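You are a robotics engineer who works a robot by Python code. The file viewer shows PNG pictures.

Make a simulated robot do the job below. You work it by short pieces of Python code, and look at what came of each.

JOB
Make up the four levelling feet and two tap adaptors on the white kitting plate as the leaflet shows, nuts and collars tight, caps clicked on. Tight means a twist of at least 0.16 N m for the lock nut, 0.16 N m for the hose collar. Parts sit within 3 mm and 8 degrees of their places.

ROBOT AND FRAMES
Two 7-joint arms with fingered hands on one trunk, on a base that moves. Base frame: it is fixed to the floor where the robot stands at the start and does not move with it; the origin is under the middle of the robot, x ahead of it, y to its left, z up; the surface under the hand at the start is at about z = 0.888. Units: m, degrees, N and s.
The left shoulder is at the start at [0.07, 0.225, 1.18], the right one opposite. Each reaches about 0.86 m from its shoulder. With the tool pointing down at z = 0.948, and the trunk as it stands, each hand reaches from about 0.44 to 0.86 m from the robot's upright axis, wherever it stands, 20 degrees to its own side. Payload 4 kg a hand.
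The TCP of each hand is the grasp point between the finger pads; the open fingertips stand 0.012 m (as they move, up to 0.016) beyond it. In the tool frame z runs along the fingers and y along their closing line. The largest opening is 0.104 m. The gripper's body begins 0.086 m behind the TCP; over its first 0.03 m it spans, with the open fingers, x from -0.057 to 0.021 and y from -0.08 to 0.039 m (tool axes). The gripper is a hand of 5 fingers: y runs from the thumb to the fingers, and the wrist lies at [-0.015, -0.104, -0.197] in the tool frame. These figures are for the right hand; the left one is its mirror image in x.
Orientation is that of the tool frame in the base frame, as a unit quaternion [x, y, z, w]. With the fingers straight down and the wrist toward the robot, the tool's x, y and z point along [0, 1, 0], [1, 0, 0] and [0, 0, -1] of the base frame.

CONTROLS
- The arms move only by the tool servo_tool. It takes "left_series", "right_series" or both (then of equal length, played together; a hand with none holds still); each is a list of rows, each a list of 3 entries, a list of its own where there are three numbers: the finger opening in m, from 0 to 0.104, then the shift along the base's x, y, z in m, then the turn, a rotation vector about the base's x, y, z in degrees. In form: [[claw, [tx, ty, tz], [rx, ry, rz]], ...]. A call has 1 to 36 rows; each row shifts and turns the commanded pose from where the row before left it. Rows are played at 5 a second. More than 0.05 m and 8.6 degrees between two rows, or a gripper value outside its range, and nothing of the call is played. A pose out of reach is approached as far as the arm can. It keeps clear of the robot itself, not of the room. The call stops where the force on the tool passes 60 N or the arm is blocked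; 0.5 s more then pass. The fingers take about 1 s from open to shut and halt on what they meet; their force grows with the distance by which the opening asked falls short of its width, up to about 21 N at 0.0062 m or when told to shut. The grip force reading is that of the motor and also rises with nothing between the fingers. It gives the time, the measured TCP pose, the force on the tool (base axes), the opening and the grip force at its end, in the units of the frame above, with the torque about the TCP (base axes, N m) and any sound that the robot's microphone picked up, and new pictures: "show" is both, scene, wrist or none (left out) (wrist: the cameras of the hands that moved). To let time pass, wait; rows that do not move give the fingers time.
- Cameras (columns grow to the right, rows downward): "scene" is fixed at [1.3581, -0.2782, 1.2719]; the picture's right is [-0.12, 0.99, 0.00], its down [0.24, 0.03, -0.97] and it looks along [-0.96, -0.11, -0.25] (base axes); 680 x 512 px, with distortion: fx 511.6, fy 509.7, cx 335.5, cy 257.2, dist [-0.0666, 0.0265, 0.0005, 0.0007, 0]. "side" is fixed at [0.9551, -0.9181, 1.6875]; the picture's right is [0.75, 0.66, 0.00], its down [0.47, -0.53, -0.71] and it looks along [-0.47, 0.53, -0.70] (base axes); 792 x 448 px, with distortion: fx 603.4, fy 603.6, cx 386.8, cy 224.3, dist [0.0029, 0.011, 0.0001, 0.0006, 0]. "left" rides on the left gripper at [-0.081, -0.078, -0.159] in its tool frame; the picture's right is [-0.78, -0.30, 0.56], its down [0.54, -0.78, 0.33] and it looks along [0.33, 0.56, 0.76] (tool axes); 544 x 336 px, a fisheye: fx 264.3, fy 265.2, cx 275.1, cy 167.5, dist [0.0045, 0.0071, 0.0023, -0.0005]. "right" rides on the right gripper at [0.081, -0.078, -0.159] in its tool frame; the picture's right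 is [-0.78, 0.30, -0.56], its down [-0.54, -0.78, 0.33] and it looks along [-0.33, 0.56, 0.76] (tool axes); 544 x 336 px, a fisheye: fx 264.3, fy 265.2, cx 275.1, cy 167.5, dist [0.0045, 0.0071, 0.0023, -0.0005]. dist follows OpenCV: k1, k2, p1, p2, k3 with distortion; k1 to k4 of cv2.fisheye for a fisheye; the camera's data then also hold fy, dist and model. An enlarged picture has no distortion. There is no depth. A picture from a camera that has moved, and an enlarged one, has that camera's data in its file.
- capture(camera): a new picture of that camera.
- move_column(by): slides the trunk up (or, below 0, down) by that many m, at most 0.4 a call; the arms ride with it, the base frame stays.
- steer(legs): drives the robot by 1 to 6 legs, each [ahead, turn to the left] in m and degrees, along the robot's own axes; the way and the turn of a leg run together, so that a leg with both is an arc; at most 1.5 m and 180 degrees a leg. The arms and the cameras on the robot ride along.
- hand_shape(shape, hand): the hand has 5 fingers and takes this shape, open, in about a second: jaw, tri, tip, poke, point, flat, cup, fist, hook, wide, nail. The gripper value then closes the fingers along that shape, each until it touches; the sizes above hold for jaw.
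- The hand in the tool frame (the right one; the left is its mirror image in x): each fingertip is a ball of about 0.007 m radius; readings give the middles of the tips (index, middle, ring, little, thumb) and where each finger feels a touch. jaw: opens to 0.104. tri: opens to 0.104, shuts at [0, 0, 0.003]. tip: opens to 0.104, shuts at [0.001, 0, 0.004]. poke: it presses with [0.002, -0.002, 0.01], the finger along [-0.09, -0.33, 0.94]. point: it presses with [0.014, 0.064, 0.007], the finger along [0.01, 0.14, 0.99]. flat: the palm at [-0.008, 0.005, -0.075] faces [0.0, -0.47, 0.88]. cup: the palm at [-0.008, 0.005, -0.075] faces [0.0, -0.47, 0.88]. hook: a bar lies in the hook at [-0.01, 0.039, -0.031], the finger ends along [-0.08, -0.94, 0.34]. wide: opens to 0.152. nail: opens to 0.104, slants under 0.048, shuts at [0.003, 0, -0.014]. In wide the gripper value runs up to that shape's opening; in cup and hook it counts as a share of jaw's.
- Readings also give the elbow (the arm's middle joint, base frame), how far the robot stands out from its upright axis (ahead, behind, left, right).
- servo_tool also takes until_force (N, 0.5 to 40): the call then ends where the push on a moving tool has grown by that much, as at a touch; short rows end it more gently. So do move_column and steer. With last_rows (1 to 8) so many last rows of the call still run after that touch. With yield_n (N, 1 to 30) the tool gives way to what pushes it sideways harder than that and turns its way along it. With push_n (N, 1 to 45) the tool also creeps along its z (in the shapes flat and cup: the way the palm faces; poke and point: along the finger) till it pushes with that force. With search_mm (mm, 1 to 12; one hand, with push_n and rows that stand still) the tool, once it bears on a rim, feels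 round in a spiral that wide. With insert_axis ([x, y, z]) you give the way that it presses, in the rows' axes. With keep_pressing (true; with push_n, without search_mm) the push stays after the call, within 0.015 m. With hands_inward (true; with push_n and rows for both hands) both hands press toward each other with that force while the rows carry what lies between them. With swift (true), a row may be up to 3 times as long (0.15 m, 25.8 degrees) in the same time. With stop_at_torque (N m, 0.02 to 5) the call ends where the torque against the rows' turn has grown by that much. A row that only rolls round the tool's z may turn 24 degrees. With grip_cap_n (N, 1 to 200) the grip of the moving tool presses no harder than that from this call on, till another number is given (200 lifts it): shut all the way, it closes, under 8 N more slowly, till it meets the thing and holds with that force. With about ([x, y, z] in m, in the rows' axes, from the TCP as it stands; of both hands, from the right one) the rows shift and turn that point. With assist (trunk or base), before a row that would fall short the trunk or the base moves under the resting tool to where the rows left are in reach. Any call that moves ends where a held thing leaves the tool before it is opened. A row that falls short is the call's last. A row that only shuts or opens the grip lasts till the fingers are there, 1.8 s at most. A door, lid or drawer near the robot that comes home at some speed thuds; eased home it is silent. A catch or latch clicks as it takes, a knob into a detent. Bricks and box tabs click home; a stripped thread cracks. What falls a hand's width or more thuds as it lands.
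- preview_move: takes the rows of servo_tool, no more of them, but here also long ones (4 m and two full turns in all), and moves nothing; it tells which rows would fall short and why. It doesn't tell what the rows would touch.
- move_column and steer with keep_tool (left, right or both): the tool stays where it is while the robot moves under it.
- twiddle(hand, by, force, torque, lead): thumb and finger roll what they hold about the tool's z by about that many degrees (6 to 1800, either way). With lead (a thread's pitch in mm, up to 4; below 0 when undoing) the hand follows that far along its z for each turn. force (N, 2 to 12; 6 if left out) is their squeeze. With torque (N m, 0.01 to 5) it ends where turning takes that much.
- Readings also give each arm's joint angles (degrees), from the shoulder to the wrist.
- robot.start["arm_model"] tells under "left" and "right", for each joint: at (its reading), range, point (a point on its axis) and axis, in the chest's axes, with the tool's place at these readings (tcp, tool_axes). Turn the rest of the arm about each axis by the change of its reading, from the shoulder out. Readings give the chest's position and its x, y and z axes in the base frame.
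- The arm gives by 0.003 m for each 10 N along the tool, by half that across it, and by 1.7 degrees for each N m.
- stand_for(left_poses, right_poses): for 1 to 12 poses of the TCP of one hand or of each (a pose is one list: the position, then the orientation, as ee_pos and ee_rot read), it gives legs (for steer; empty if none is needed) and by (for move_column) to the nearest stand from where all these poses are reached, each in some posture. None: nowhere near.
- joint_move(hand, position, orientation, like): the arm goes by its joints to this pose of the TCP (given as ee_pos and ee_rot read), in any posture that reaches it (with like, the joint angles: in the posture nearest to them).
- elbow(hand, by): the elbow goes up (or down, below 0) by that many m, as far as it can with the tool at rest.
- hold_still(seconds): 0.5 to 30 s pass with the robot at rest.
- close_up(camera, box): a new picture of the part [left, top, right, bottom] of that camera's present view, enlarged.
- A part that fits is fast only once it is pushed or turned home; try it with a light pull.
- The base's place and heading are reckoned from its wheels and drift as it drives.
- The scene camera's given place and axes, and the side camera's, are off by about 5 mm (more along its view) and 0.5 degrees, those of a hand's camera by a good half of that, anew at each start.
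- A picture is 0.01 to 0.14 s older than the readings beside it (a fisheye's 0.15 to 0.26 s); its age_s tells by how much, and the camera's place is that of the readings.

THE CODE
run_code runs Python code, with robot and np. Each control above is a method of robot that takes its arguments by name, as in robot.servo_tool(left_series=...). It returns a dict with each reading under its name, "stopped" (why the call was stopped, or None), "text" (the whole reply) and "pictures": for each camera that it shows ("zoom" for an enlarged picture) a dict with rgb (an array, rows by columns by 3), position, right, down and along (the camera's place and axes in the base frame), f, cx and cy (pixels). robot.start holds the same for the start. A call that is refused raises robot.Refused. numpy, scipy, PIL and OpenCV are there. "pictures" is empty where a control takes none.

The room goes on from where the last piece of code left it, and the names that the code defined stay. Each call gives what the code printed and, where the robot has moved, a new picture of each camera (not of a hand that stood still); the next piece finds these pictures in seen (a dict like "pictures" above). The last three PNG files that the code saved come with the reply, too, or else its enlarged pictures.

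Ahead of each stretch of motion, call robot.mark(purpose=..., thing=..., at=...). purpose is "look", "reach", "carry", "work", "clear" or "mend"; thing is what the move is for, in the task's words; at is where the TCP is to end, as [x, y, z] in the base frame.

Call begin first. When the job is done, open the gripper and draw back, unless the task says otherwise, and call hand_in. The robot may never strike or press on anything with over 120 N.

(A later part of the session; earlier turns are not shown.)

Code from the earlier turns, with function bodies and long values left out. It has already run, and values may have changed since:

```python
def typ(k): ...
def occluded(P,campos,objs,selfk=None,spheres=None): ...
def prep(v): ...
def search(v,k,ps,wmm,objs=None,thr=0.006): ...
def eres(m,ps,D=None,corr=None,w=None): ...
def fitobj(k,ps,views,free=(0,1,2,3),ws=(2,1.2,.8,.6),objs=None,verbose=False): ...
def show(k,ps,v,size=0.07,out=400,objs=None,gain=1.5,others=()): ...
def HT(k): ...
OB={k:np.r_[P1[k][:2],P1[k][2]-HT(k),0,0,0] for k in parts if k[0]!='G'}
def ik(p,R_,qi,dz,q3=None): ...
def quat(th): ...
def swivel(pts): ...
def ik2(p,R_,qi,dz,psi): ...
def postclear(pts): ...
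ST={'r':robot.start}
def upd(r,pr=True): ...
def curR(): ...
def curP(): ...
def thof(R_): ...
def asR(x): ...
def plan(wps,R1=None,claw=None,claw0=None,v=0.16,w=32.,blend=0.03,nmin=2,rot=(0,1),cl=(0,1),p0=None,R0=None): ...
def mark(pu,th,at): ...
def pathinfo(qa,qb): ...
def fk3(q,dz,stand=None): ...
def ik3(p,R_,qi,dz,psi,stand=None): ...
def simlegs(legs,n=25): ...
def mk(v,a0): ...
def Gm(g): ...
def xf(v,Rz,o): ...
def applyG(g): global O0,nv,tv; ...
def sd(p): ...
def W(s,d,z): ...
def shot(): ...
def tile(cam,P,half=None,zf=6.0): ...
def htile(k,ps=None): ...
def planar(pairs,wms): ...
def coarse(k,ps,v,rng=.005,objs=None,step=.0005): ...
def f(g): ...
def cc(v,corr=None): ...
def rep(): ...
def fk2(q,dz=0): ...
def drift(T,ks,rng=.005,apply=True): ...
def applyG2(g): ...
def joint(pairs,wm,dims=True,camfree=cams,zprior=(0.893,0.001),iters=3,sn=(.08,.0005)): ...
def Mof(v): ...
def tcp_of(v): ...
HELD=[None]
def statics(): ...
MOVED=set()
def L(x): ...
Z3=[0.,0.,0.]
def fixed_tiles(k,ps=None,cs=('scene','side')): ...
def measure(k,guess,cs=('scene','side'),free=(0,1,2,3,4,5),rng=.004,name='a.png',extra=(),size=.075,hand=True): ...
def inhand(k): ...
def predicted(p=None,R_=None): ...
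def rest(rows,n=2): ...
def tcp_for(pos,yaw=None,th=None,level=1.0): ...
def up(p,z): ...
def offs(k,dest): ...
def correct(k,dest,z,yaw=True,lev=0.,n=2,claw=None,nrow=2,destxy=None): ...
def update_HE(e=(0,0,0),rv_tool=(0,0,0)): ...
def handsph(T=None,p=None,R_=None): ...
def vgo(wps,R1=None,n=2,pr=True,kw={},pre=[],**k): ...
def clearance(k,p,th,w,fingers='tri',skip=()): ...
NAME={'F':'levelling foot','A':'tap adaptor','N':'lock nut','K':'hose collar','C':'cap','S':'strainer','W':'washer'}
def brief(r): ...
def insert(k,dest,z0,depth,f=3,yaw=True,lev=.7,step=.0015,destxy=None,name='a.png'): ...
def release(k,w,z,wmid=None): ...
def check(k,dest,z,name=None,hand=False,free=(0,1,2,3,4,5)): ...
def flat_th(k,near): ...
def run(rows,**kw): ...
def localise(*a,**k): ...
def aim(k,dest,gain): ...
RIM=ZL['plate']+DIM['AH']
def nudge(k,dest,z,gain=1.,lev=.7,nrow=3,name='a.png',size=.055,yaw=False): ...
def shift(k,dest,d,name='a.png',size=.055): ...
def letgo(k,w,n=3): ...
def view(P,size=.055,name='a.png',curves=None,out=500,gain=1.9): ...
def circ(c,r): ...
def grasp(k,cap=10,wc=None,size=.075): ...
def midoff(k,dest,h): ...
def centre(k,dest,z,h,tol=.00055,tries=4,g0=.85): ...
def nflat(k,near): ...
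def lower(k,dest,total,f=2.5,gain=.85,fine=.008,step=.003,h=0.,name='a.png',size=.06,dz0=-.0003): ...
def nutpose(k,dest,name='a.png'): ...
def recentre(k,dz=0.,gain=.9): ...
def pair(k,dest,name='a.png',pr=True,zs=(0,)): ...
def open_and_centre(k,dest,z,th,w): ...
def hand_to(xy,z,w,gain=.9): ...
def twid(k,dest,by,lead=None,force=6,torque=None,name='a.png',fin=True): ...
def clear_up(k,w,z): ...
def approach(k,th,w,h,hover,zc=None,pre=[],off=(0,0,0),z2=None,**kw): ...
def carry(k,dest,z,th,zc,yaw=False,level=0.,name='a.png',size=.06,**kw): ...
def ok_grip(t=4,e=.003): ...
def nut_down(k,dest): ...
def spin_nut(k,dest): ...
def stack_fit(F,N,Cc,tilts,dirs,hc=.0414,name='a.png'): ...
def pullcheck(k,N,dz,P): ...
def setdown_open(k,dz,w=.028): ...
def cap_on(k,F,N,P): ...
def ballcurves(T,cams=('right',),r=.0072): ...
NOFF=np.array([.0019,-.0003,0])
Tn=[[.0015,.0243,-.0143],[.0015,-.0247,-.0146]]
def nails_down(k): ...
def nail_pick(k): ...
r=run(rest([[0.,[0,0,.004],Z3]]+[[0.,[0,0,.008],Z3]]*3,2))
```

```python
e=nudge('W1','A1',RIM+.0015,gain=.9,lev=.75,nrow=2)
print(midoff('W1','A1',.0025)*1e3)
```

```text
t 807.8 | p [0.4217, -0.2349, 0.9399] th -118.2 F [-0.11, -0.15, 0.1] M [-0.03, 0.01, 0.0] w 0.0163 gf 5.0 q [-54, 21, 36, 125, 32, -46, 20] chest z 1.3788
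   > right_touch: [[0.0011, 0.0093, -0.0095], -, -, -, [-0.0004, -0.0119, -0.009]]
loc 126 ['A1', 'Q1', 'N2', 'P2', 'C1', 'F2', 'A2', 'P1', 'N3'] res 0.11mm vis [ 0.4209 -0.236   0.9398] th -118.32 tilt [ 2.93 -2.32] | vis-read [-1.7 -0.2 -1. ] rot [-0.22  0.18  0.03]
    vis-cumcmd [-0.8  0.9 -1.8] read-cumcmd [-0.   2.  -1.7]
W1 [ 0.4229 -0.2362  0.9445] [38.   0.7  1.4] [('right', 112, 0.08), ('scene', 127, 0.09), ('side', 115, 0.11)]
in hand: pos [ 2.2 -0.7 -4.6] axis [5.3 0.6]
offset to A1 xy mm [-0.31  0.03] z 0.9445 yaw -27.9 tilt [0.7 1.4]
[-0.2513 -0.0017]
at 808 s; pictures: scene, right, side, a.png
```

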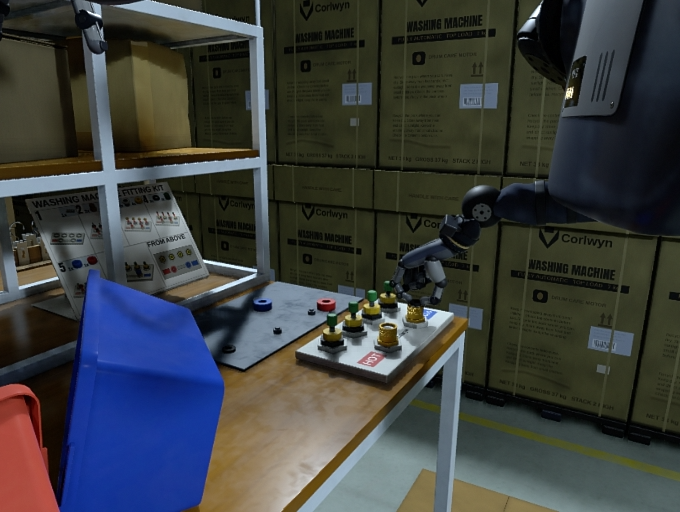

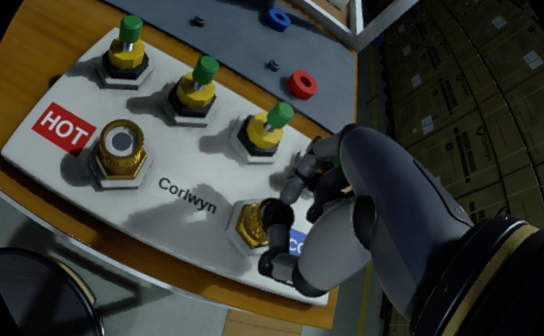

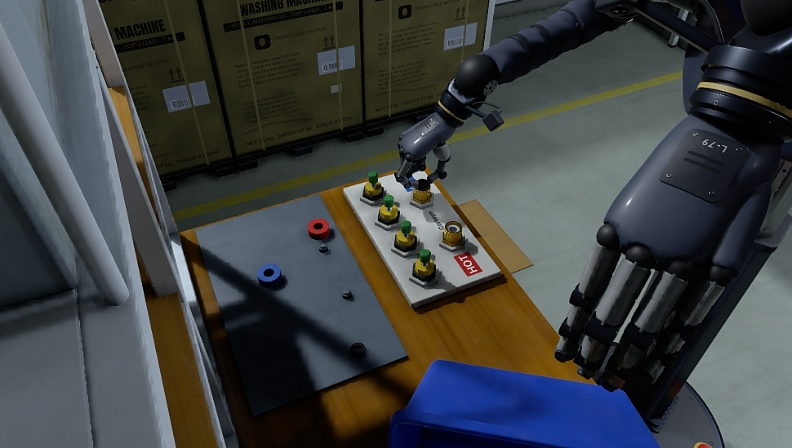

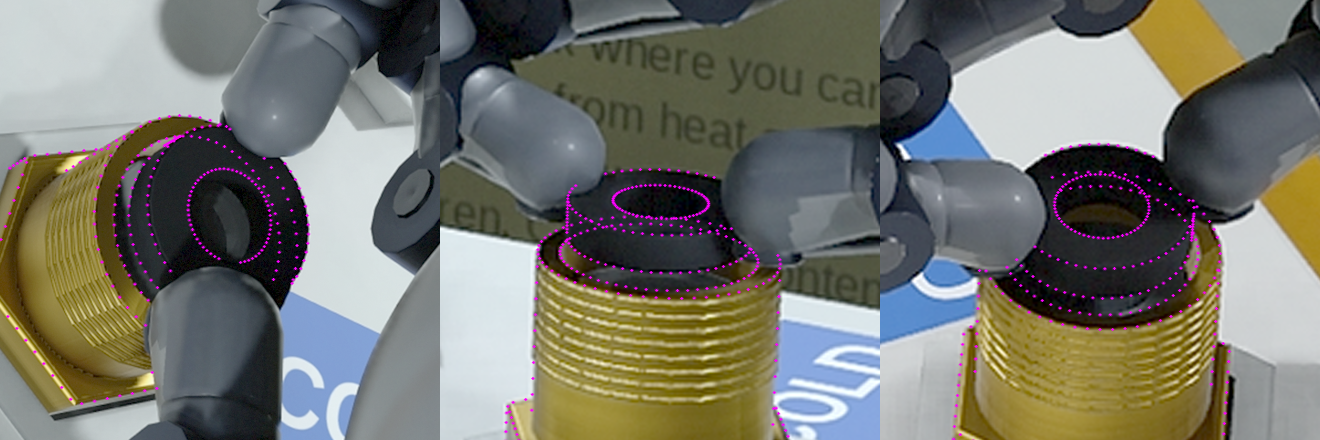

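```python
mark('carry','washer',ST['vp']-[0,0,.003])
e=midoff('W1','A1',.001)
r=run([[0.,L(np.r_[-e*.3,-.001]),Z3]]*2+[[0.,[0,0,-.001],Z3]]*2+[[0.,Z3,Z3]]*2,until_force=1.5)
localise();measure('W1',predicted(),extra=['A1'],rng=.002,size=.055);inhand('W1');offs('W1','A1');print('over rim %.2f'%((OB['W1'][2]-RIM)*1e3))
```

```text
t 809.5 | p [0.4221, -0.2362, 0.9348] th -118.3 F [-0.49, 0.08, 1.47] M [0.0, 0.0, 0.0] w 0.0167 gf 4.6 q [-54, 21, 36, 124, 32, -46, 19] chest z 1.3788
   > right_touch: [[0.0012, 0.0093, -0.0091], -, -, -, [-0.0002, -0.0121, -0.0084]]
   > stopped in row 6 (right hand): the force on the tool changed by as much as was asked; the commanded pose now lies on the row's line, as far along as the tool got
loc 127 ['A1', 'Q1', 'N2', 'P2', 'C1', 'F2', 'A2', 'N3', 'P3'] res 0.11mm vis [ 0.4221 -0.2364  0.9364] th -118.30 tilt [ 3.37 -2.13] | vis-read [-0.5 -0.6 -0.1] rot [ 0.   -0.23  0.06]
    vis-cumcmd [0. 0. 0.] read-cumcmd [-0.   0.2 -1.6]
W1 [ 0.4239 -0.2367  0.9411] [38.1  1.3  0.9] [('right', 91, 0.11), ('scene', 98, 0.13), ('side', 89, 0.12)]
in hand: pos [ 2.1 -0.6 -4.6] axis [5.3 1. ]
offset to A1 xy mm [ 0.74 -0.44] z 0.9411 yaw -27.9 tilt [1.3 0.9]
over rim -1.22
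at 809 s; pictures: scene, right, side, a.png
```

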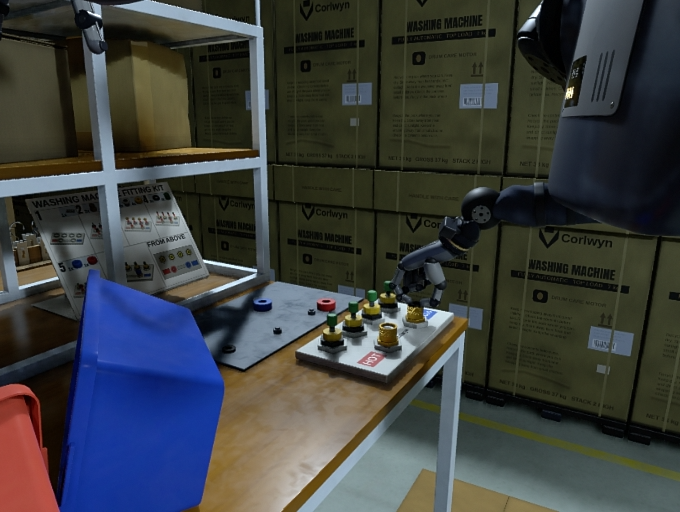

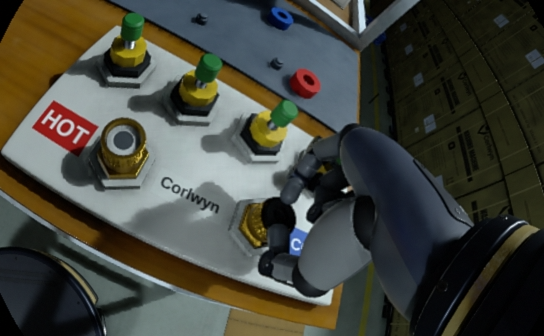

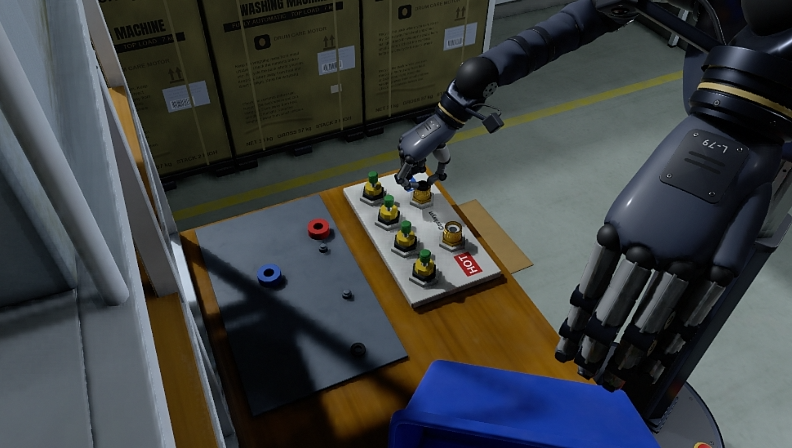

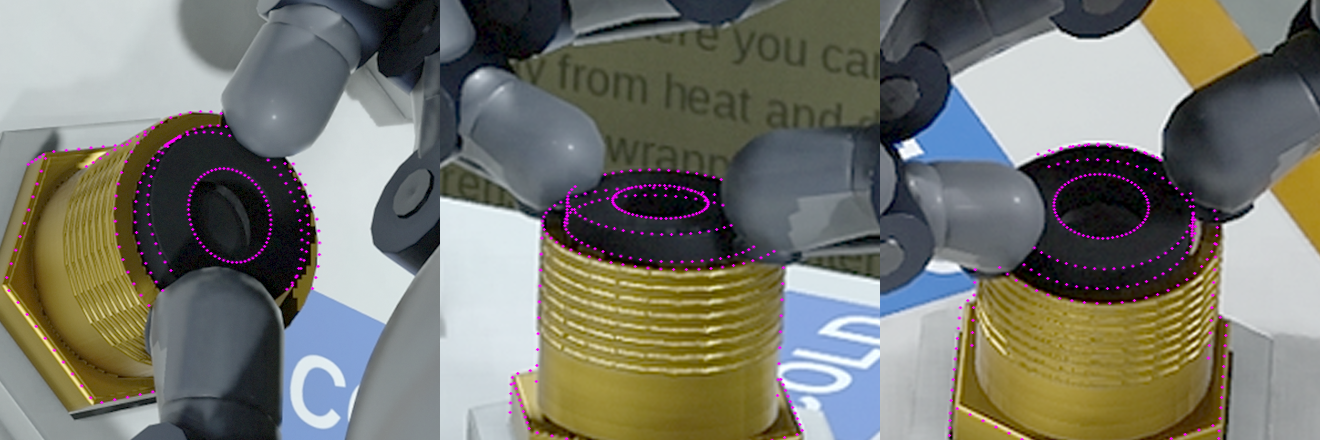

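```python
def nail_release(k,dest):
    mark('clear','washer',up(ST['vp'],.976));p0=ST['vp'].copy();R0=ST['vR'].copy()
    r=run([[.025,[0,0,.0004],Z3],[.027,[0,0,.0006],Z3],[.028,[0,0,.002],Z3]]+rest(plan([up(p0,.962)],p0=p0+[0,0,.003],R0=R0,v=.1,claw0=.028),1));HELD[0]=None;localise()
    g=OB[dest].copy();g[2]=RIM-.0054;g[4:]=0;measure(k,g,extra=[dest],rng=.002,size=.055);offs(k,dest);print('top under rim %.2f'%((RIM-OB[k][2]-.005)*1e3))
nail_release('W1','A1')
```

```text
t 811.8 | p [0.4224, -0.2357, 0.9619] th -118.3 F [0.5, -0.3, 0.3] M [0.04, -0.01, -0.02] w 0.0273 gf 0.0 q [-55, 20, 39, 128, 34, -50, 19] chest z 1.3805
loc 128 ['A1', 'Q1', 'N2', 'P2', 'C1', 'P1', 'N3', 'A2', 'F2'] res 0.13mm vis [ 0.4221 -0.2356  0.961 ] th -118.29 tilt [ 3.29 -1.95] | vis-read [-1.6  0.7 -0.6] rot [ 0.17 -0.09  0.03]
    vis-cumcmd [ 0.   0.8 -1. ] read-cumcmd [ 0.3  0.7 -0.1]
W1 [ 0.4239 -0.2366  0.937 ] [ 5.9 -0.  -0. ] [('right', 106, 0.16), ('scene', 85, 0.08), ('side', 120, 0.05)]
offset to A1 xy mm [ 0.67 -0.38] z 0.9370 yaw 0.0 tilt [-0. -0.]
top under rim 0.32
at 812 s; pictures: scene, right, side, a.png
```

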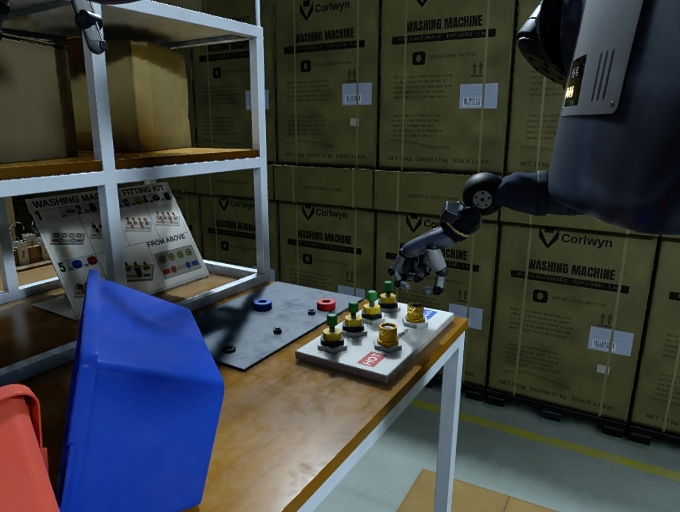

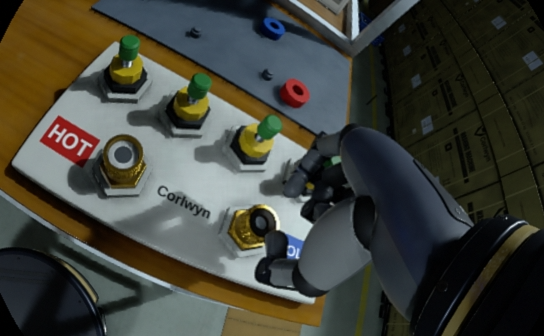

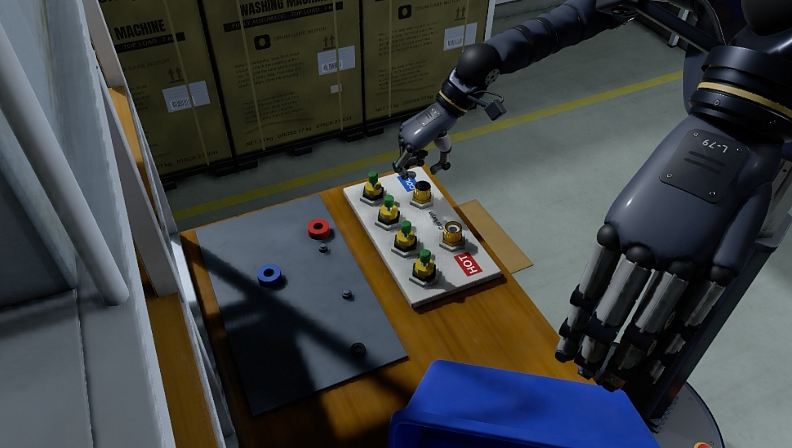

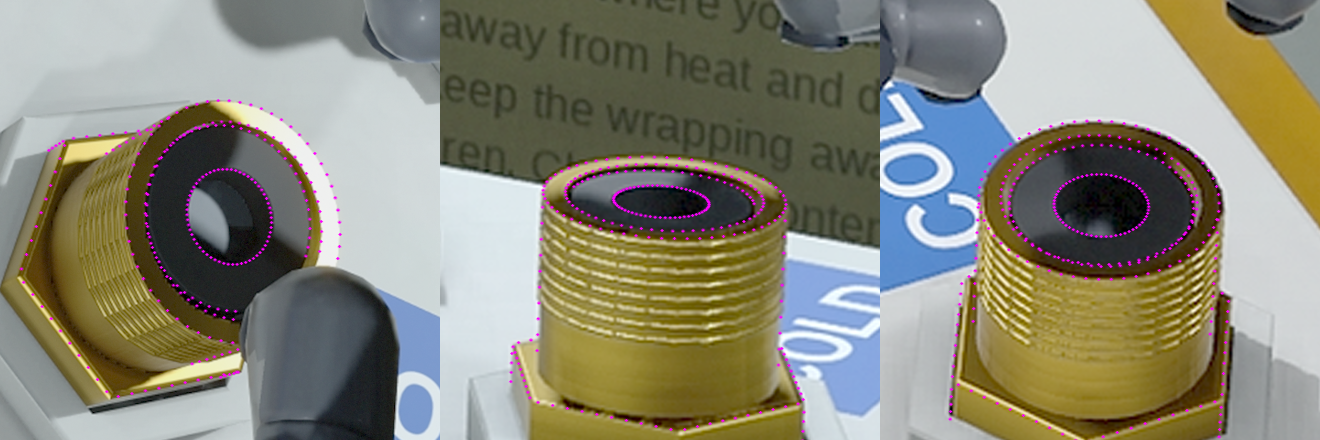

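```python
DONE={'W1':OB.pop('W1')};MOVED.discard('W1')
measure('A1',OB['A1'],free=(0,1,3),rng=0,name=None)
approach('W2',-98,.033,-.006,.011,zc=.978,off=NOFF,z2=.94)
_=view(OB['W2'][:3]+[0,0,.008],.075,gain=2.4,out=560,curves=ballcurves(Tn)+[circ(OB['W2'][:3]+[0,0,.005],.0115)])
```

```text
A1 [ 0.4235 -0.2362  0.9049] [ 5.8 -0.  -0.1] [('right', 158, 0.08), ('scene', 183, 0.06), ('side', 191, 0.13)]
t 816.1 | p [0.5555, -0.5552, 0.8988] th -97.8 F [-0.13, 0.04, 0.08] M [0.01, 0.02, 0.0] w 0.0331 gf 0.0 q [9, 24, -6, 89, 15, -60, 16] chest z 1.38
loc 129 ['W2'] res 0.04mm vis [ 0.556  -0.5558  0.9001] th -97.99 tilt [ 0.14 -0.24] | vis-read [-1.6 -1.5  0.4] rot [-0.04  0.04  0.01]
    vis-cumcmd [0.3 0.2 1. ] read-cumcmd [-0.3  0.8 -0.3]
hover err [ 0.2 -0.6  2. ]
at 816 s; pictures: scene, right, side, a.png
```

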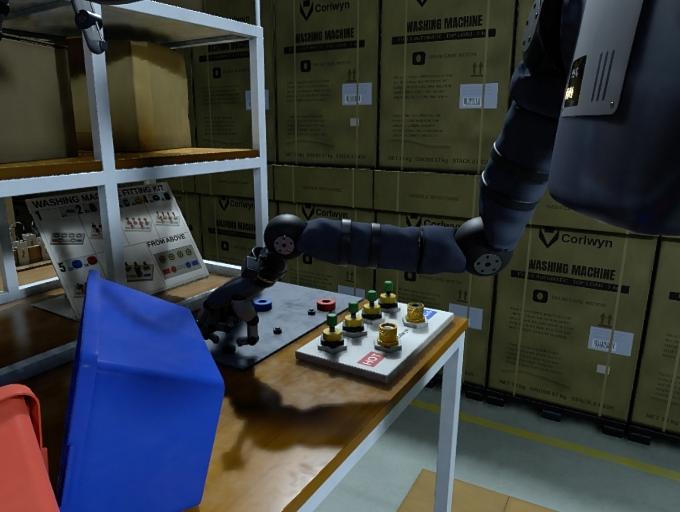

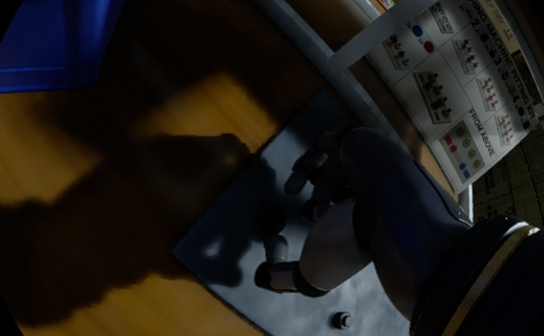

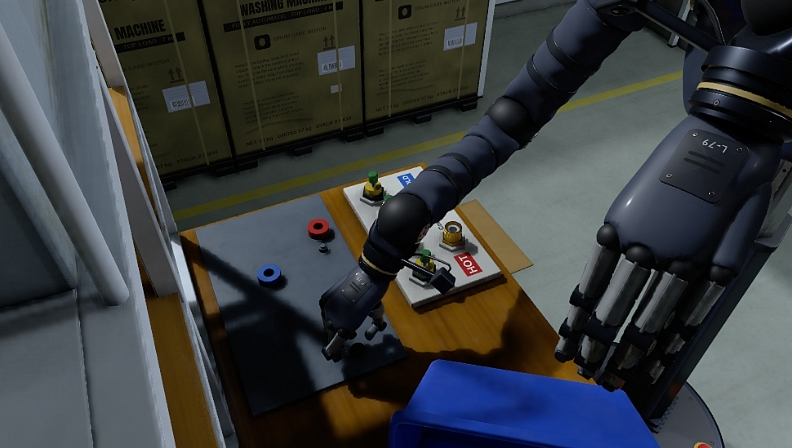

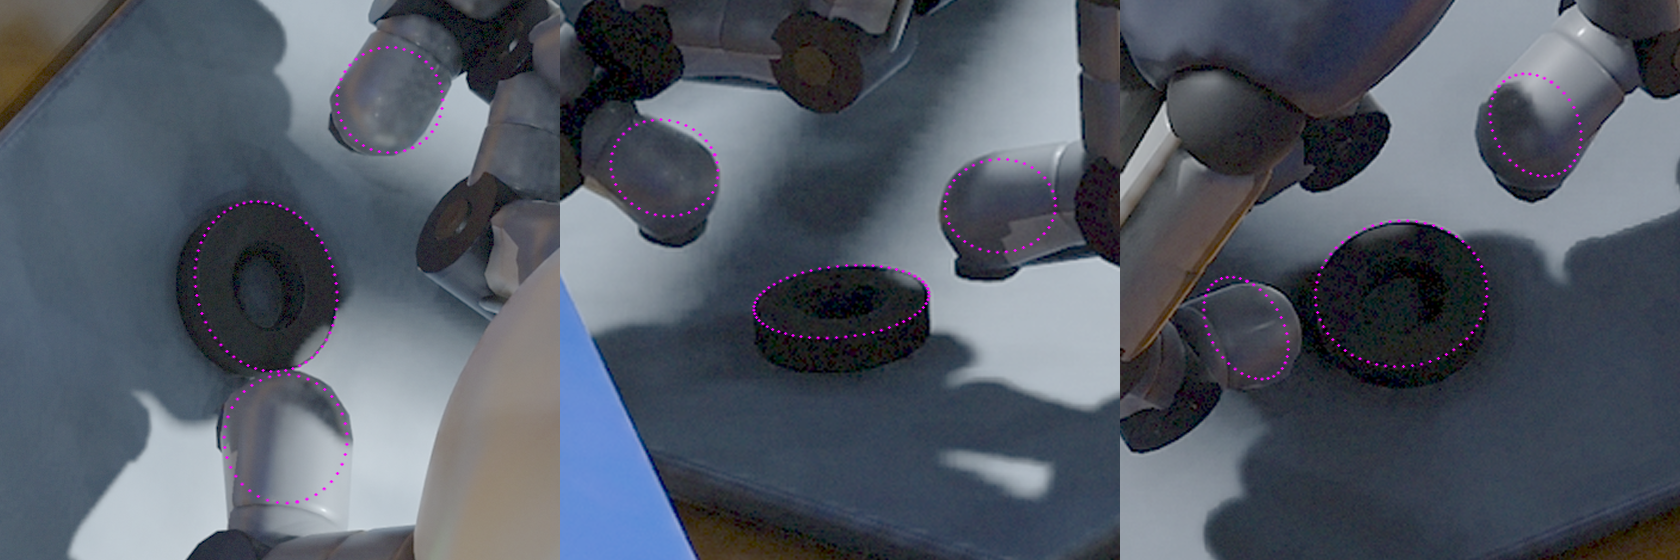

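```python
mark('reach','washer',ST['tgt'])
k='W2';e=(OB[k][:2]-(ST['vp']+ST['vR']@NOFF)[:2])*.7
r=run([[.033,L(np.r_[e/2,-.004]),Z3]]*2+[[.033,[0,0,-.0015],Z3]]*6+[[.033,Z3,Z3]],until_force=2.5);localise()
e=ST['vR'].T@(np.r_[OB[k][:2],0]-(ST['vp']+ST['vR']@NOFF)*[1,1,0]);print('washer in tool xy',(e*1e3).round(1))
if abs(e[0])<.0013 and r['stopped']:
    nail_pick('W2')
else: _=view(OB['W2'][:3]+[0,0,.008],.075,gain=2.4,out=560,curves=ballcurves(Tn)+[circ(OB['W2'][:3]+[0,0,.005],.0115)])
```

```text
t 818.1 | p [0.5562, -0.5552, 0.8886] th -97.8 F [0.2, 0.0, 0.4] M [0.01, -0.04, -0.01] w 0.0328 gf 0.1 q [9, 23, -6, 87, 15, -57, 16] chest z 1.38
   > right_touch: [[0.0047, 0.0199, -0.0069], -, -, -, -]
   > stopped in row 7 (right hand): the force on the tool changed by as much as was asked; the commanded pose now lies on the row's line, as far along as the tool got
loc 130 ['W2'] res 0.05mm vis [ 0.5558 -0.5563  0.8873] th -98.13 tilt [ 0.14 -0.3 ] | vis-read [-1.9 -0.6 -1.2] rot [ 0.01  0.07 -0.02]
    vis-cumcmd [0. 0. 0.] read-cumcmd [0.4 1.1 1.3]
washer in tool xy [-0.2 -1.1 -0. ]
t 819.8 | p [0.5557, -0.555, 0.8887] th -98.0 F [0.0, 0.9, 3.7] M [-0.02, -0.03, 0.01] w 0.0171 gf 4.7 q [9, 23, -6, 87, 15, -57, 16] chest z 1.3803
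   > right_touch: [[0.0012, 0.0097, -0.009], -, -, -, [0.0033, -0.0124, -0.0105]]
[[0.0026, 0.0158, -0.0137], [-0.0075, -0.0042, -0.0528], [-0.0257, -0.0074, -0.0611], [-0.0359, -0.0077, -0.0666], [0.0026, -0.017, -0.0146]]
loc 131 [] res 0.00mm vis [ 0.5572 -0.5555  0.8886] th -98.12 tilt [ 0.19 -0.39] | vis-read [0. 0. 0.] rot [0. 0. 0.]
    vis-cumcmd [0. 0. 0.] read-cumcmd [-1.5  0.5  0.1]
W2 [ 0.5589 -0.5553  0.8935] [23.5  0.2 -0.2] [('right', 123, 0.1), ('scene', 112, 0.12), ('side', 87, 0.29)]
in hand: pos [ 1.7 -0.4 -4.9] axis [0.1 0.6]
at 820 s; pictures: scene, right, side, a.png
```

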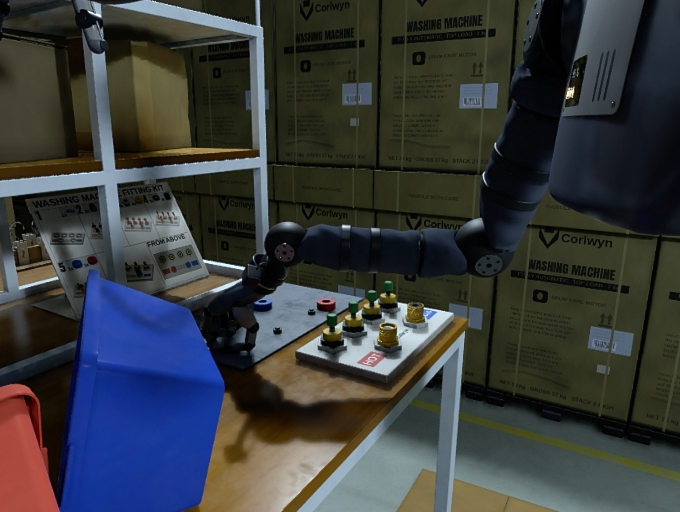

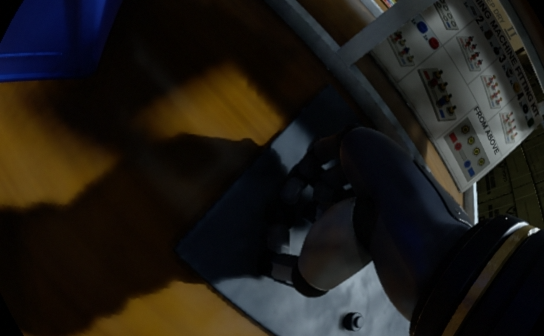

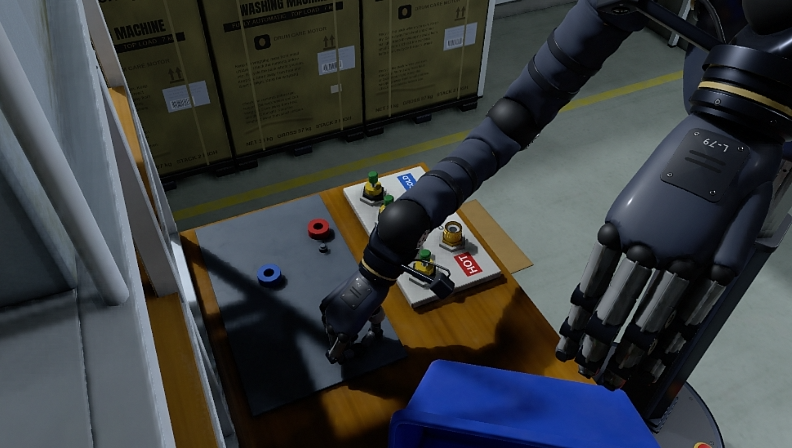

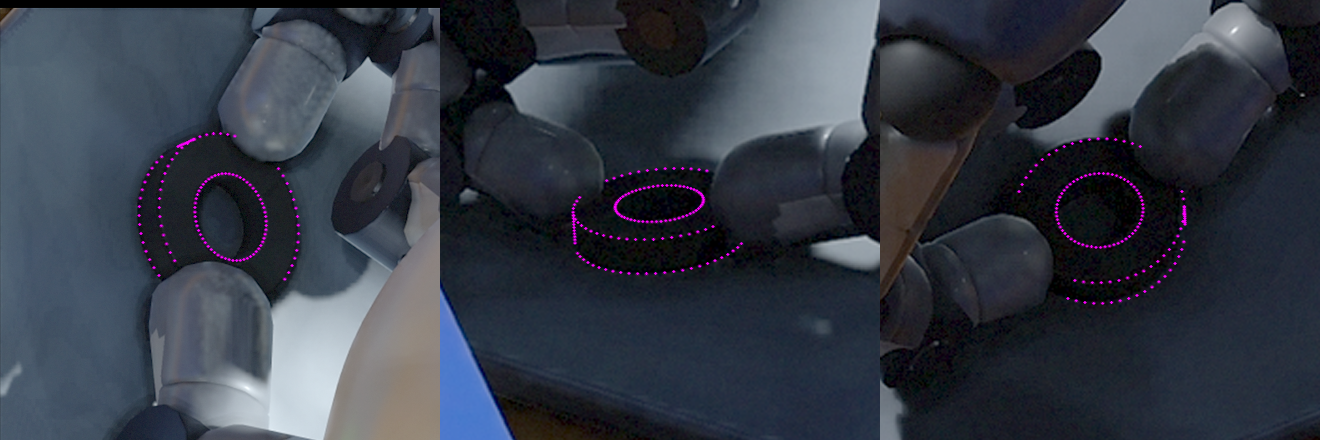

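```python
print(sd(OB['F3'][:3]),sd(OB['A2'][:3]))
def carry2(k,dest,z,th,zc,dfull=-.225,level=0.,pre=[],size=.06,**kw):
    pT,RT=tcp_for(up(OB[dest],z),None,th,level=level)
    mark('carry',NAME[typ(k)],pT-[0,0,.006]);p0=ST['vp']+sum([np.array(x[1]) for x in pre],np.zeros(3));d0,d1=sd(p0)[1],sd(pT)[1];zc=max(zc,pT[2]+.008)
    f=np.clip((d0-dfull)/(d0-d1),0.02,1)
    vgo([up(p0,p0[2]+.03),up(p0+(pT-p0)*f,zc),up(pT,zc),pT],RT,rot=(.2,.85),blend=.02,pre=pre,**kw)
    localise();measure(k,predicted(),extra=[dest],size=size);inhand(k);offs(k,dest)
carry2('W2','A2',RIM+.005,-105,.978,pre=[[0.,[0,0,.004],Z3],[0.,[0,0,.008],Z3]],v=.15)
```

```text
[ 0.669  -0.122   0.9049] [ 0.6202 -0.0419  0.905 ]
t 824.5 | p [0.5293, -0.2819, 0.9376] th -104.7 F [-0.09, -0.08, 1.31] M [0.04, -0.01, 0.02] w 0.0163 gf 5.0 q [-45, 21, 18, 133, 14, -56, 22] chest z 1.3793
   > right_touch: [[0.0001, 0.0102, -0.0086], -, -, -, [0.0019, -0.0111, -0.0104]]
loc 132 ['A2', 'Q2', 'N4', 'P4', 'P3', 'A1', 'C4', 'F3', 'Q1'] res 0.08mm vis [ 0.5298 -0.2834  0.9375] th -104.88 tilt [-0.08  0.59] | vis-read [-1.3  0.2 -1.9] rot [-0.05  0.02 -0.05]
    vis-cumcmd [-0.9  1.5 -5. ] read-cumcmd [-1.3  3.  -4.8]
W2 [ 0.5323 -0.2834  0.9424] [16.7  0.2  0.5] [('right', 102, 0.09), ('scene', 79, 0.1), ('side', 92, 0.12)]
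in hand: pos [ 2.4 -0.7 -4.9] axis [ 0.3 -0.4]
offset to A2 xy mm [-0.07  1.59] z 0.9424 yaw 11.5 tilt [0.2 0.5]
at 825 s; pictures: scene, right, side, a.png
```

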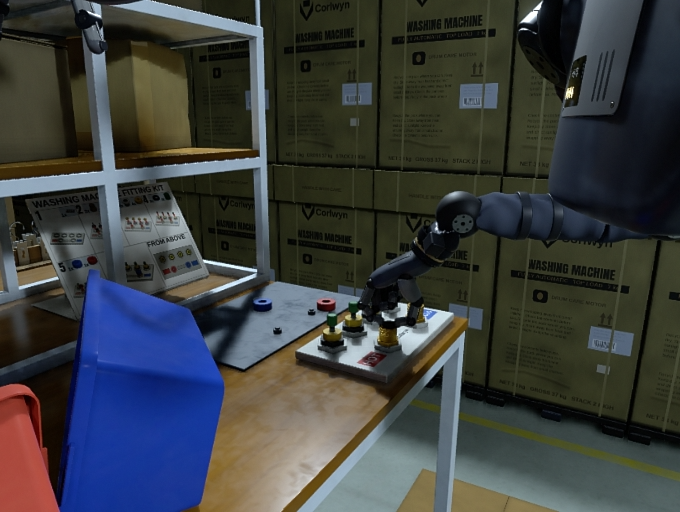

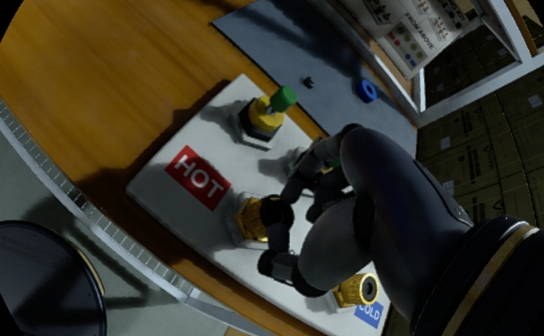

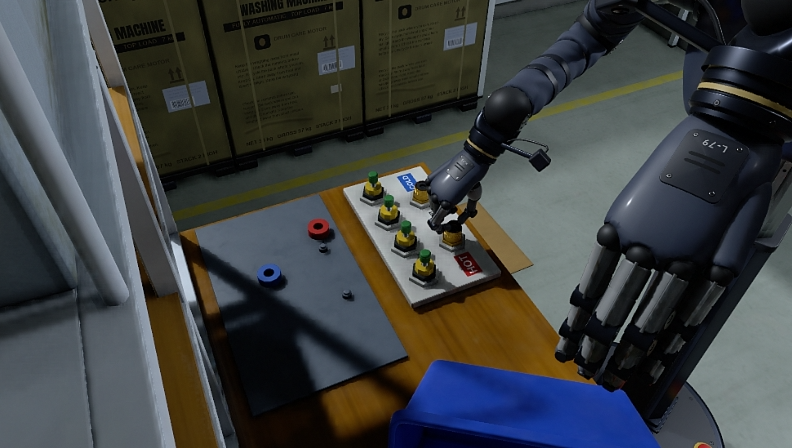

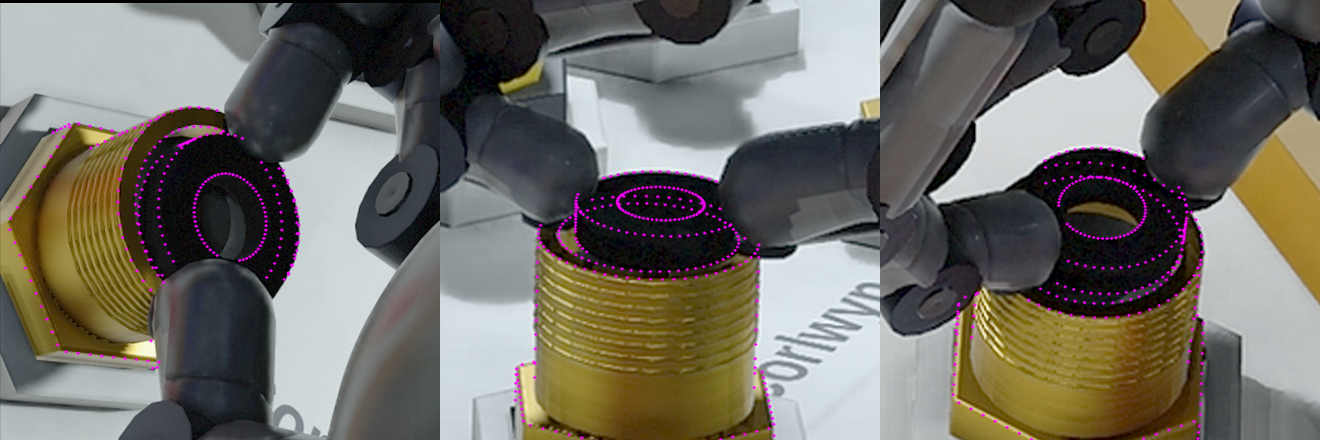

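```python
mark('carry','washer',ST['vp']+[0,-.0015,-.001])
e=midoff('W2','A2',.001)
run([[0.,[0,0,.0016],Z3],[0.,L(np.r_[-e*.85,.0002]),Z3]]+[[0.,Z3,Z3]]*2);localise();measure('W2',predicted(),extra=['A2'],rng=.002,size=.055);inhand('W2');offs('W2','A2')
def washer_down(k,dest):
    e=midoff(k,dest,.001);n=int(np.ceil((OB[k][2]-RIM+.002)/.001))
    r=run([[0.,L(np.r_[-e*.7,-.0003]),Z3]]+[[0.,[0,0,-.001],Z3]]*n+[[0.,Z3,Z3]]*2,until_force=1.5)
    localise();measure(k,predicted(),extra=[dest],rng=.002,size=.055);inhand(k);offs(k,dest);print('over rim %.2f'%((OB[k][2]-RIM)*1e3))
if np.linalg.norm(midoff('W2','A2',.001))<.0009: washer_down('W2','A2')
```

```text
t 825.4 | p [0.531, -0.285, 0.939] th -104.7 F [0.06, -0.24, -0.09] M [0.02, 0.0, -0.01] w 0.0168 gf 4.9 q [-45, 22, 18, 133, 14, -57, 22] chest z 1.3793
   > right_touch: [[-0.0004, 0.0101, -0.0077], -, -, -, [0.0018, -0.0115, -0.0094]]
loc 133 ['A2', 'Q2', 'N4', 'P4', 'P3', 'A1', 'C4', 'F3', 'Q1'] res 0.07mm vis [ 0.5297 -0.2857  0.9392] th -104.92 tilt [-0.1   0.62] | vis-read [-0.2 -1.6 -1.3] rot [ 0.02 -0.13 -0.1 ]
    vis-cumcmd [-1.   0.5 -5. ] read-cumcmd [ 0.3  1.3 -5.2]
W2 [ 0.532  -0.2853  0.9439] [16.7 -0.   3.1] [('right', 82, 0.08), ('scene', 106, 0.1), ('side', 92, 0.09)]
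in hand: pos [ 2.1 -1.1 -4.7] axis [ 2.8 -1.4]
offset to A2 xy mm [-0.35 -0.33] z 0.9439 yaw 11.4 tilt [-0.   3.1]
t 827.0 | p [0.5295, -0.2832, 0.9366] th -104.7 F [-0.13, -0.24, 0.99] M [0.0, -0.01, 0.01] w 0.0169 gf 5.6 q [-45, 21, 17, 133, 14, -56, 22] chest z 1.3793
   > right_touch: [[0.0006, 0.0109, -0.0077], -, -, -, [0.0018, -0.0121, -0.0099]]
loc 134 ['A2', 'Q2', 'N4', 'P4', 'P3', 'A1', 'C4', 'F3', 'Q1'] res 0.08mm vis [ 0.5297 -0.2851  0.9366] th -104.91 tilt [-0.09  0.62] | vis-read [-0.7 -0.7 -0.1] rot [ 0.03  0.05 -0.12]
    vis-cumcmd [-1.2  0.9 -3.3] read-cumcmd [-1.4  2.8 -3.3]
W2 [ 0.5323 -0.2845  0.9415] [16.7 -1.   3.5] [('right', 75, 0.09), ('scene', 88, 0.11), ('side', 84, 0.11)]
in hand: pos [ 2.3 -1.3 -4.9] axis [ 2.9 -2.4]
offset to A2 xy mm [-0.09  0.46] z 0.9415 yaw 11.4 tilt [-1.   3.5]
over rim -0.80
at 827 s; pictures: scene, side, a.png
```

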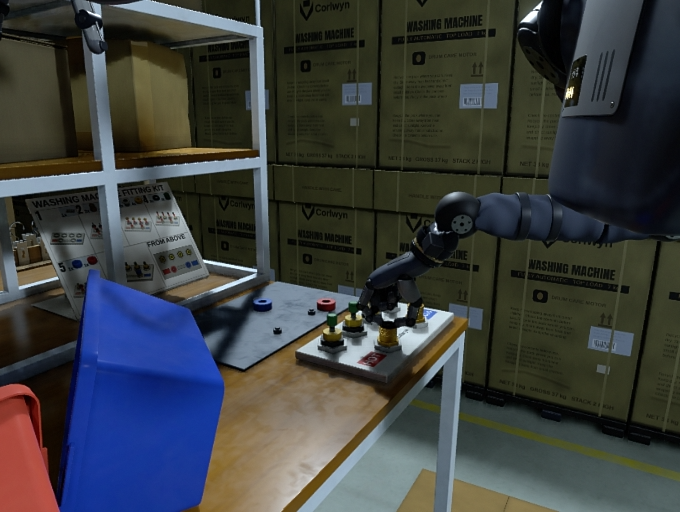

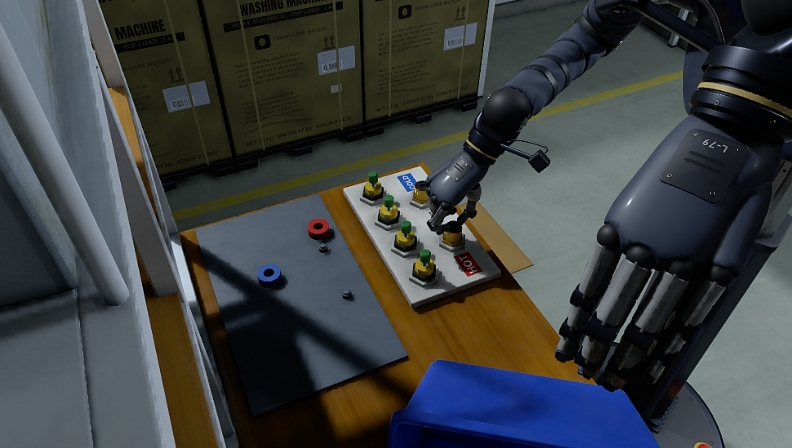

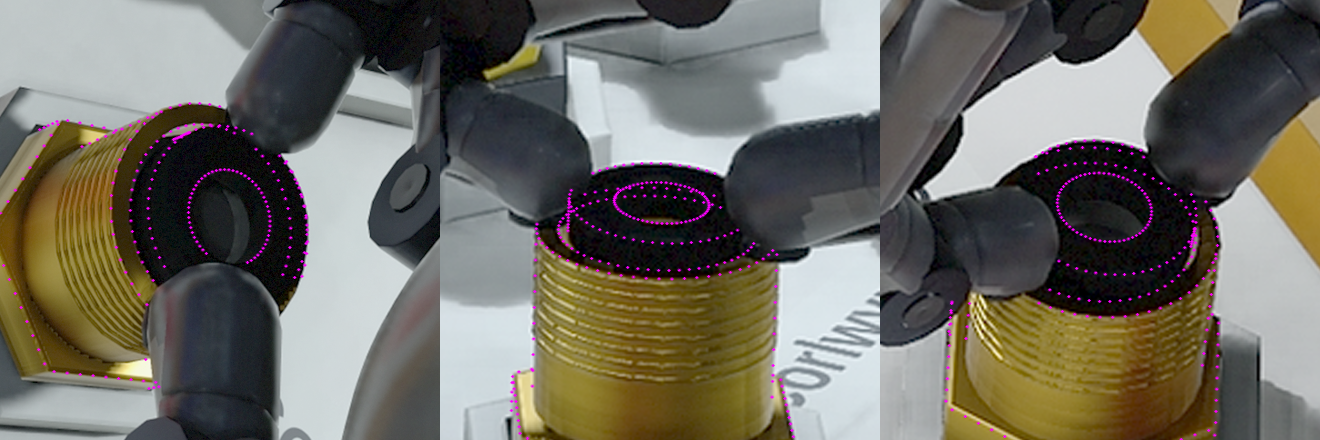

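```python
nail_release('W2','A2')
```

```text
t 829.2 | p [0.5297, -0.2841, 0.9616] th -104.7 F [0.4, -0.7, 0.3] M [0.03, 0.02, 0.01] w 0.0279 gf 0.1 q [-45, 23, 20, 137, 16, -60, 22] chest z 1.3793
loc 135 ['A2', 'Q2', 'N4', 'P3', 'P4', 'A1', 'C4', 'F3', 'Q1'] res 0.09mm vis [ 0.5295 -0.2856  0.9619] th -104.97 tilt [-0.15  0.68] | vis-read [-1.1 -1.9 -0.8] rot [ 0.05  0.09 -0.14]
    vis-cumcmd [-1.4  0.4 -3.4] read-cumcmd [-1.2  1.9 -3.7]
W2 [ 0.5319 -0.2842  0.9371] [65.2  0.2  1.8] [('right', 121, 0.08), ('scene', 81, 0.21), ('side', 104, 0.13)]
offset to A2 xy mm [-0.41  0.77] z 0.9371 yaw 0.0 tilt [0.2 1.8]
top under rim 0.18
at 829 s; pictures: scene, right, side, a.png
```

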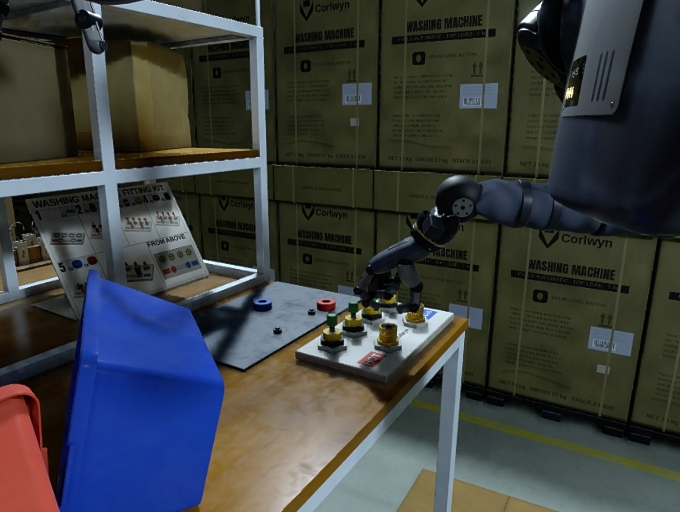

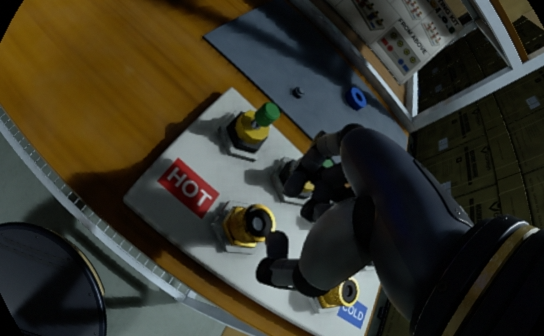

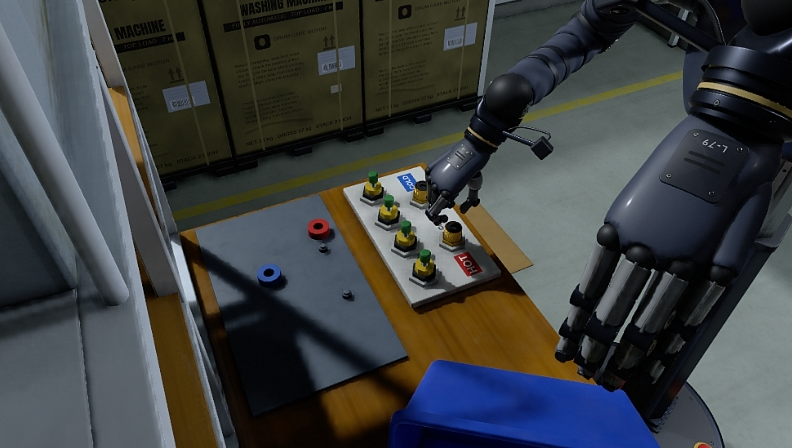

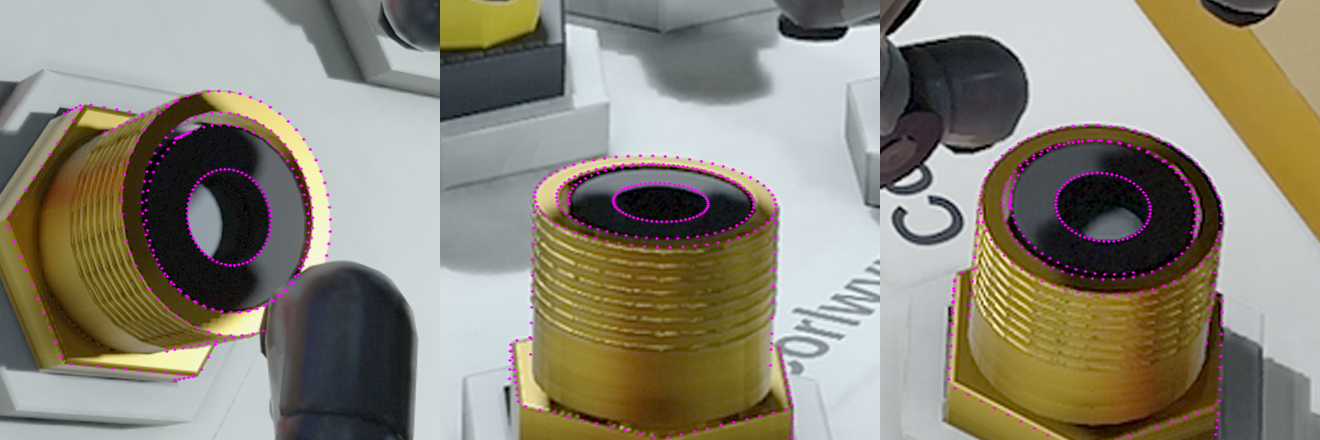

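```python
DONE['W2']=OB.pop('W2');MOVED.discard('W2')
measure('A2',OB['A2'],free=(0,1,2,3,4,5),rng=0,name=None)
measure('R',OB['R'],free=(0,1,3),rng=.002,name=None,hand=False)
thR=nflat('R',-112);print(thR,clearance('R',OB['R'][:3]+[0,0,.0135],thR,.05,'tip'))
mark('clear','washer',up(ST['vp'],.995));p0=ST['vp'].copy();R0=ST['vR'].copy()
run(plan([up(p0,.995)],p0=p0,R0=R0,v=.14,claw0=.028),pr=False)
mark('reach','hose collar',OB['R'][:3]+[0,0,.0135])
upd(robot.hand_shape(shape='tip',hand='right'),pr=False);ST['claw']=.102;ST['vp'],ST['vR']=up(p0,.995),R0
NAME['K']='hose collar'
approach('R',thR,.052,.0135,.017,zc=.995,off=(0.0003,0,0))
measure('R',OB['R'],free=(0,1,3),rng=.002,size=.085)
```

```text
A2 [ 0.5323 -0.2849  0.905 ] [65.1  0.   0. ] [('right', 177, 0.07), ('scene', 190, 0.09), ('side', 193, 0.11)]
R [ 0.329  -0.4182  0.8931] [35.  0.  0.] [('scene', 170, 0.09), ('side', 165, 0.03)]
-100.00724786094298 [(np.float64(26.7), 'G1'), (np.float64(55.4), 'P1'), (np.float64(60.5), 'P2')]
t 834.0 | p [0.3265, -0.4169, 0.9236] th -100.0 F [0.23, 0.06, 0.3] M [-0.03, 0.02, -0.01] w 0.0511 gf 0.0 q [-21, 49, 18, 89, 54, -45, -3] chest z 1.3808
loc 136 ['R', 'B', 'N3', 'P3', 'C3'] res 0.06mm vis [ 0.3267 -0.4176  0.9233] th -100.16 tilt [ 0.11 -0.3 ] | vis-read [-1.8 -1.1 -0.6] rot [ 0.07 -0.1  -0.09]
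    vis-cumcmd [-3.4  1.  -3.7] read-cumcmd [-3.6  1.7 -3.4]
hover err [-2.1  0.6 -0.2]
R [ 0.329  -0.4182  0.8931] [34.9  0.   0. ] [('right', 158, 0.07), ('scene', 165, 0.11), ('side', 161, 0.05)]
at 834 s; pictures: scene, right, side, a.png
```

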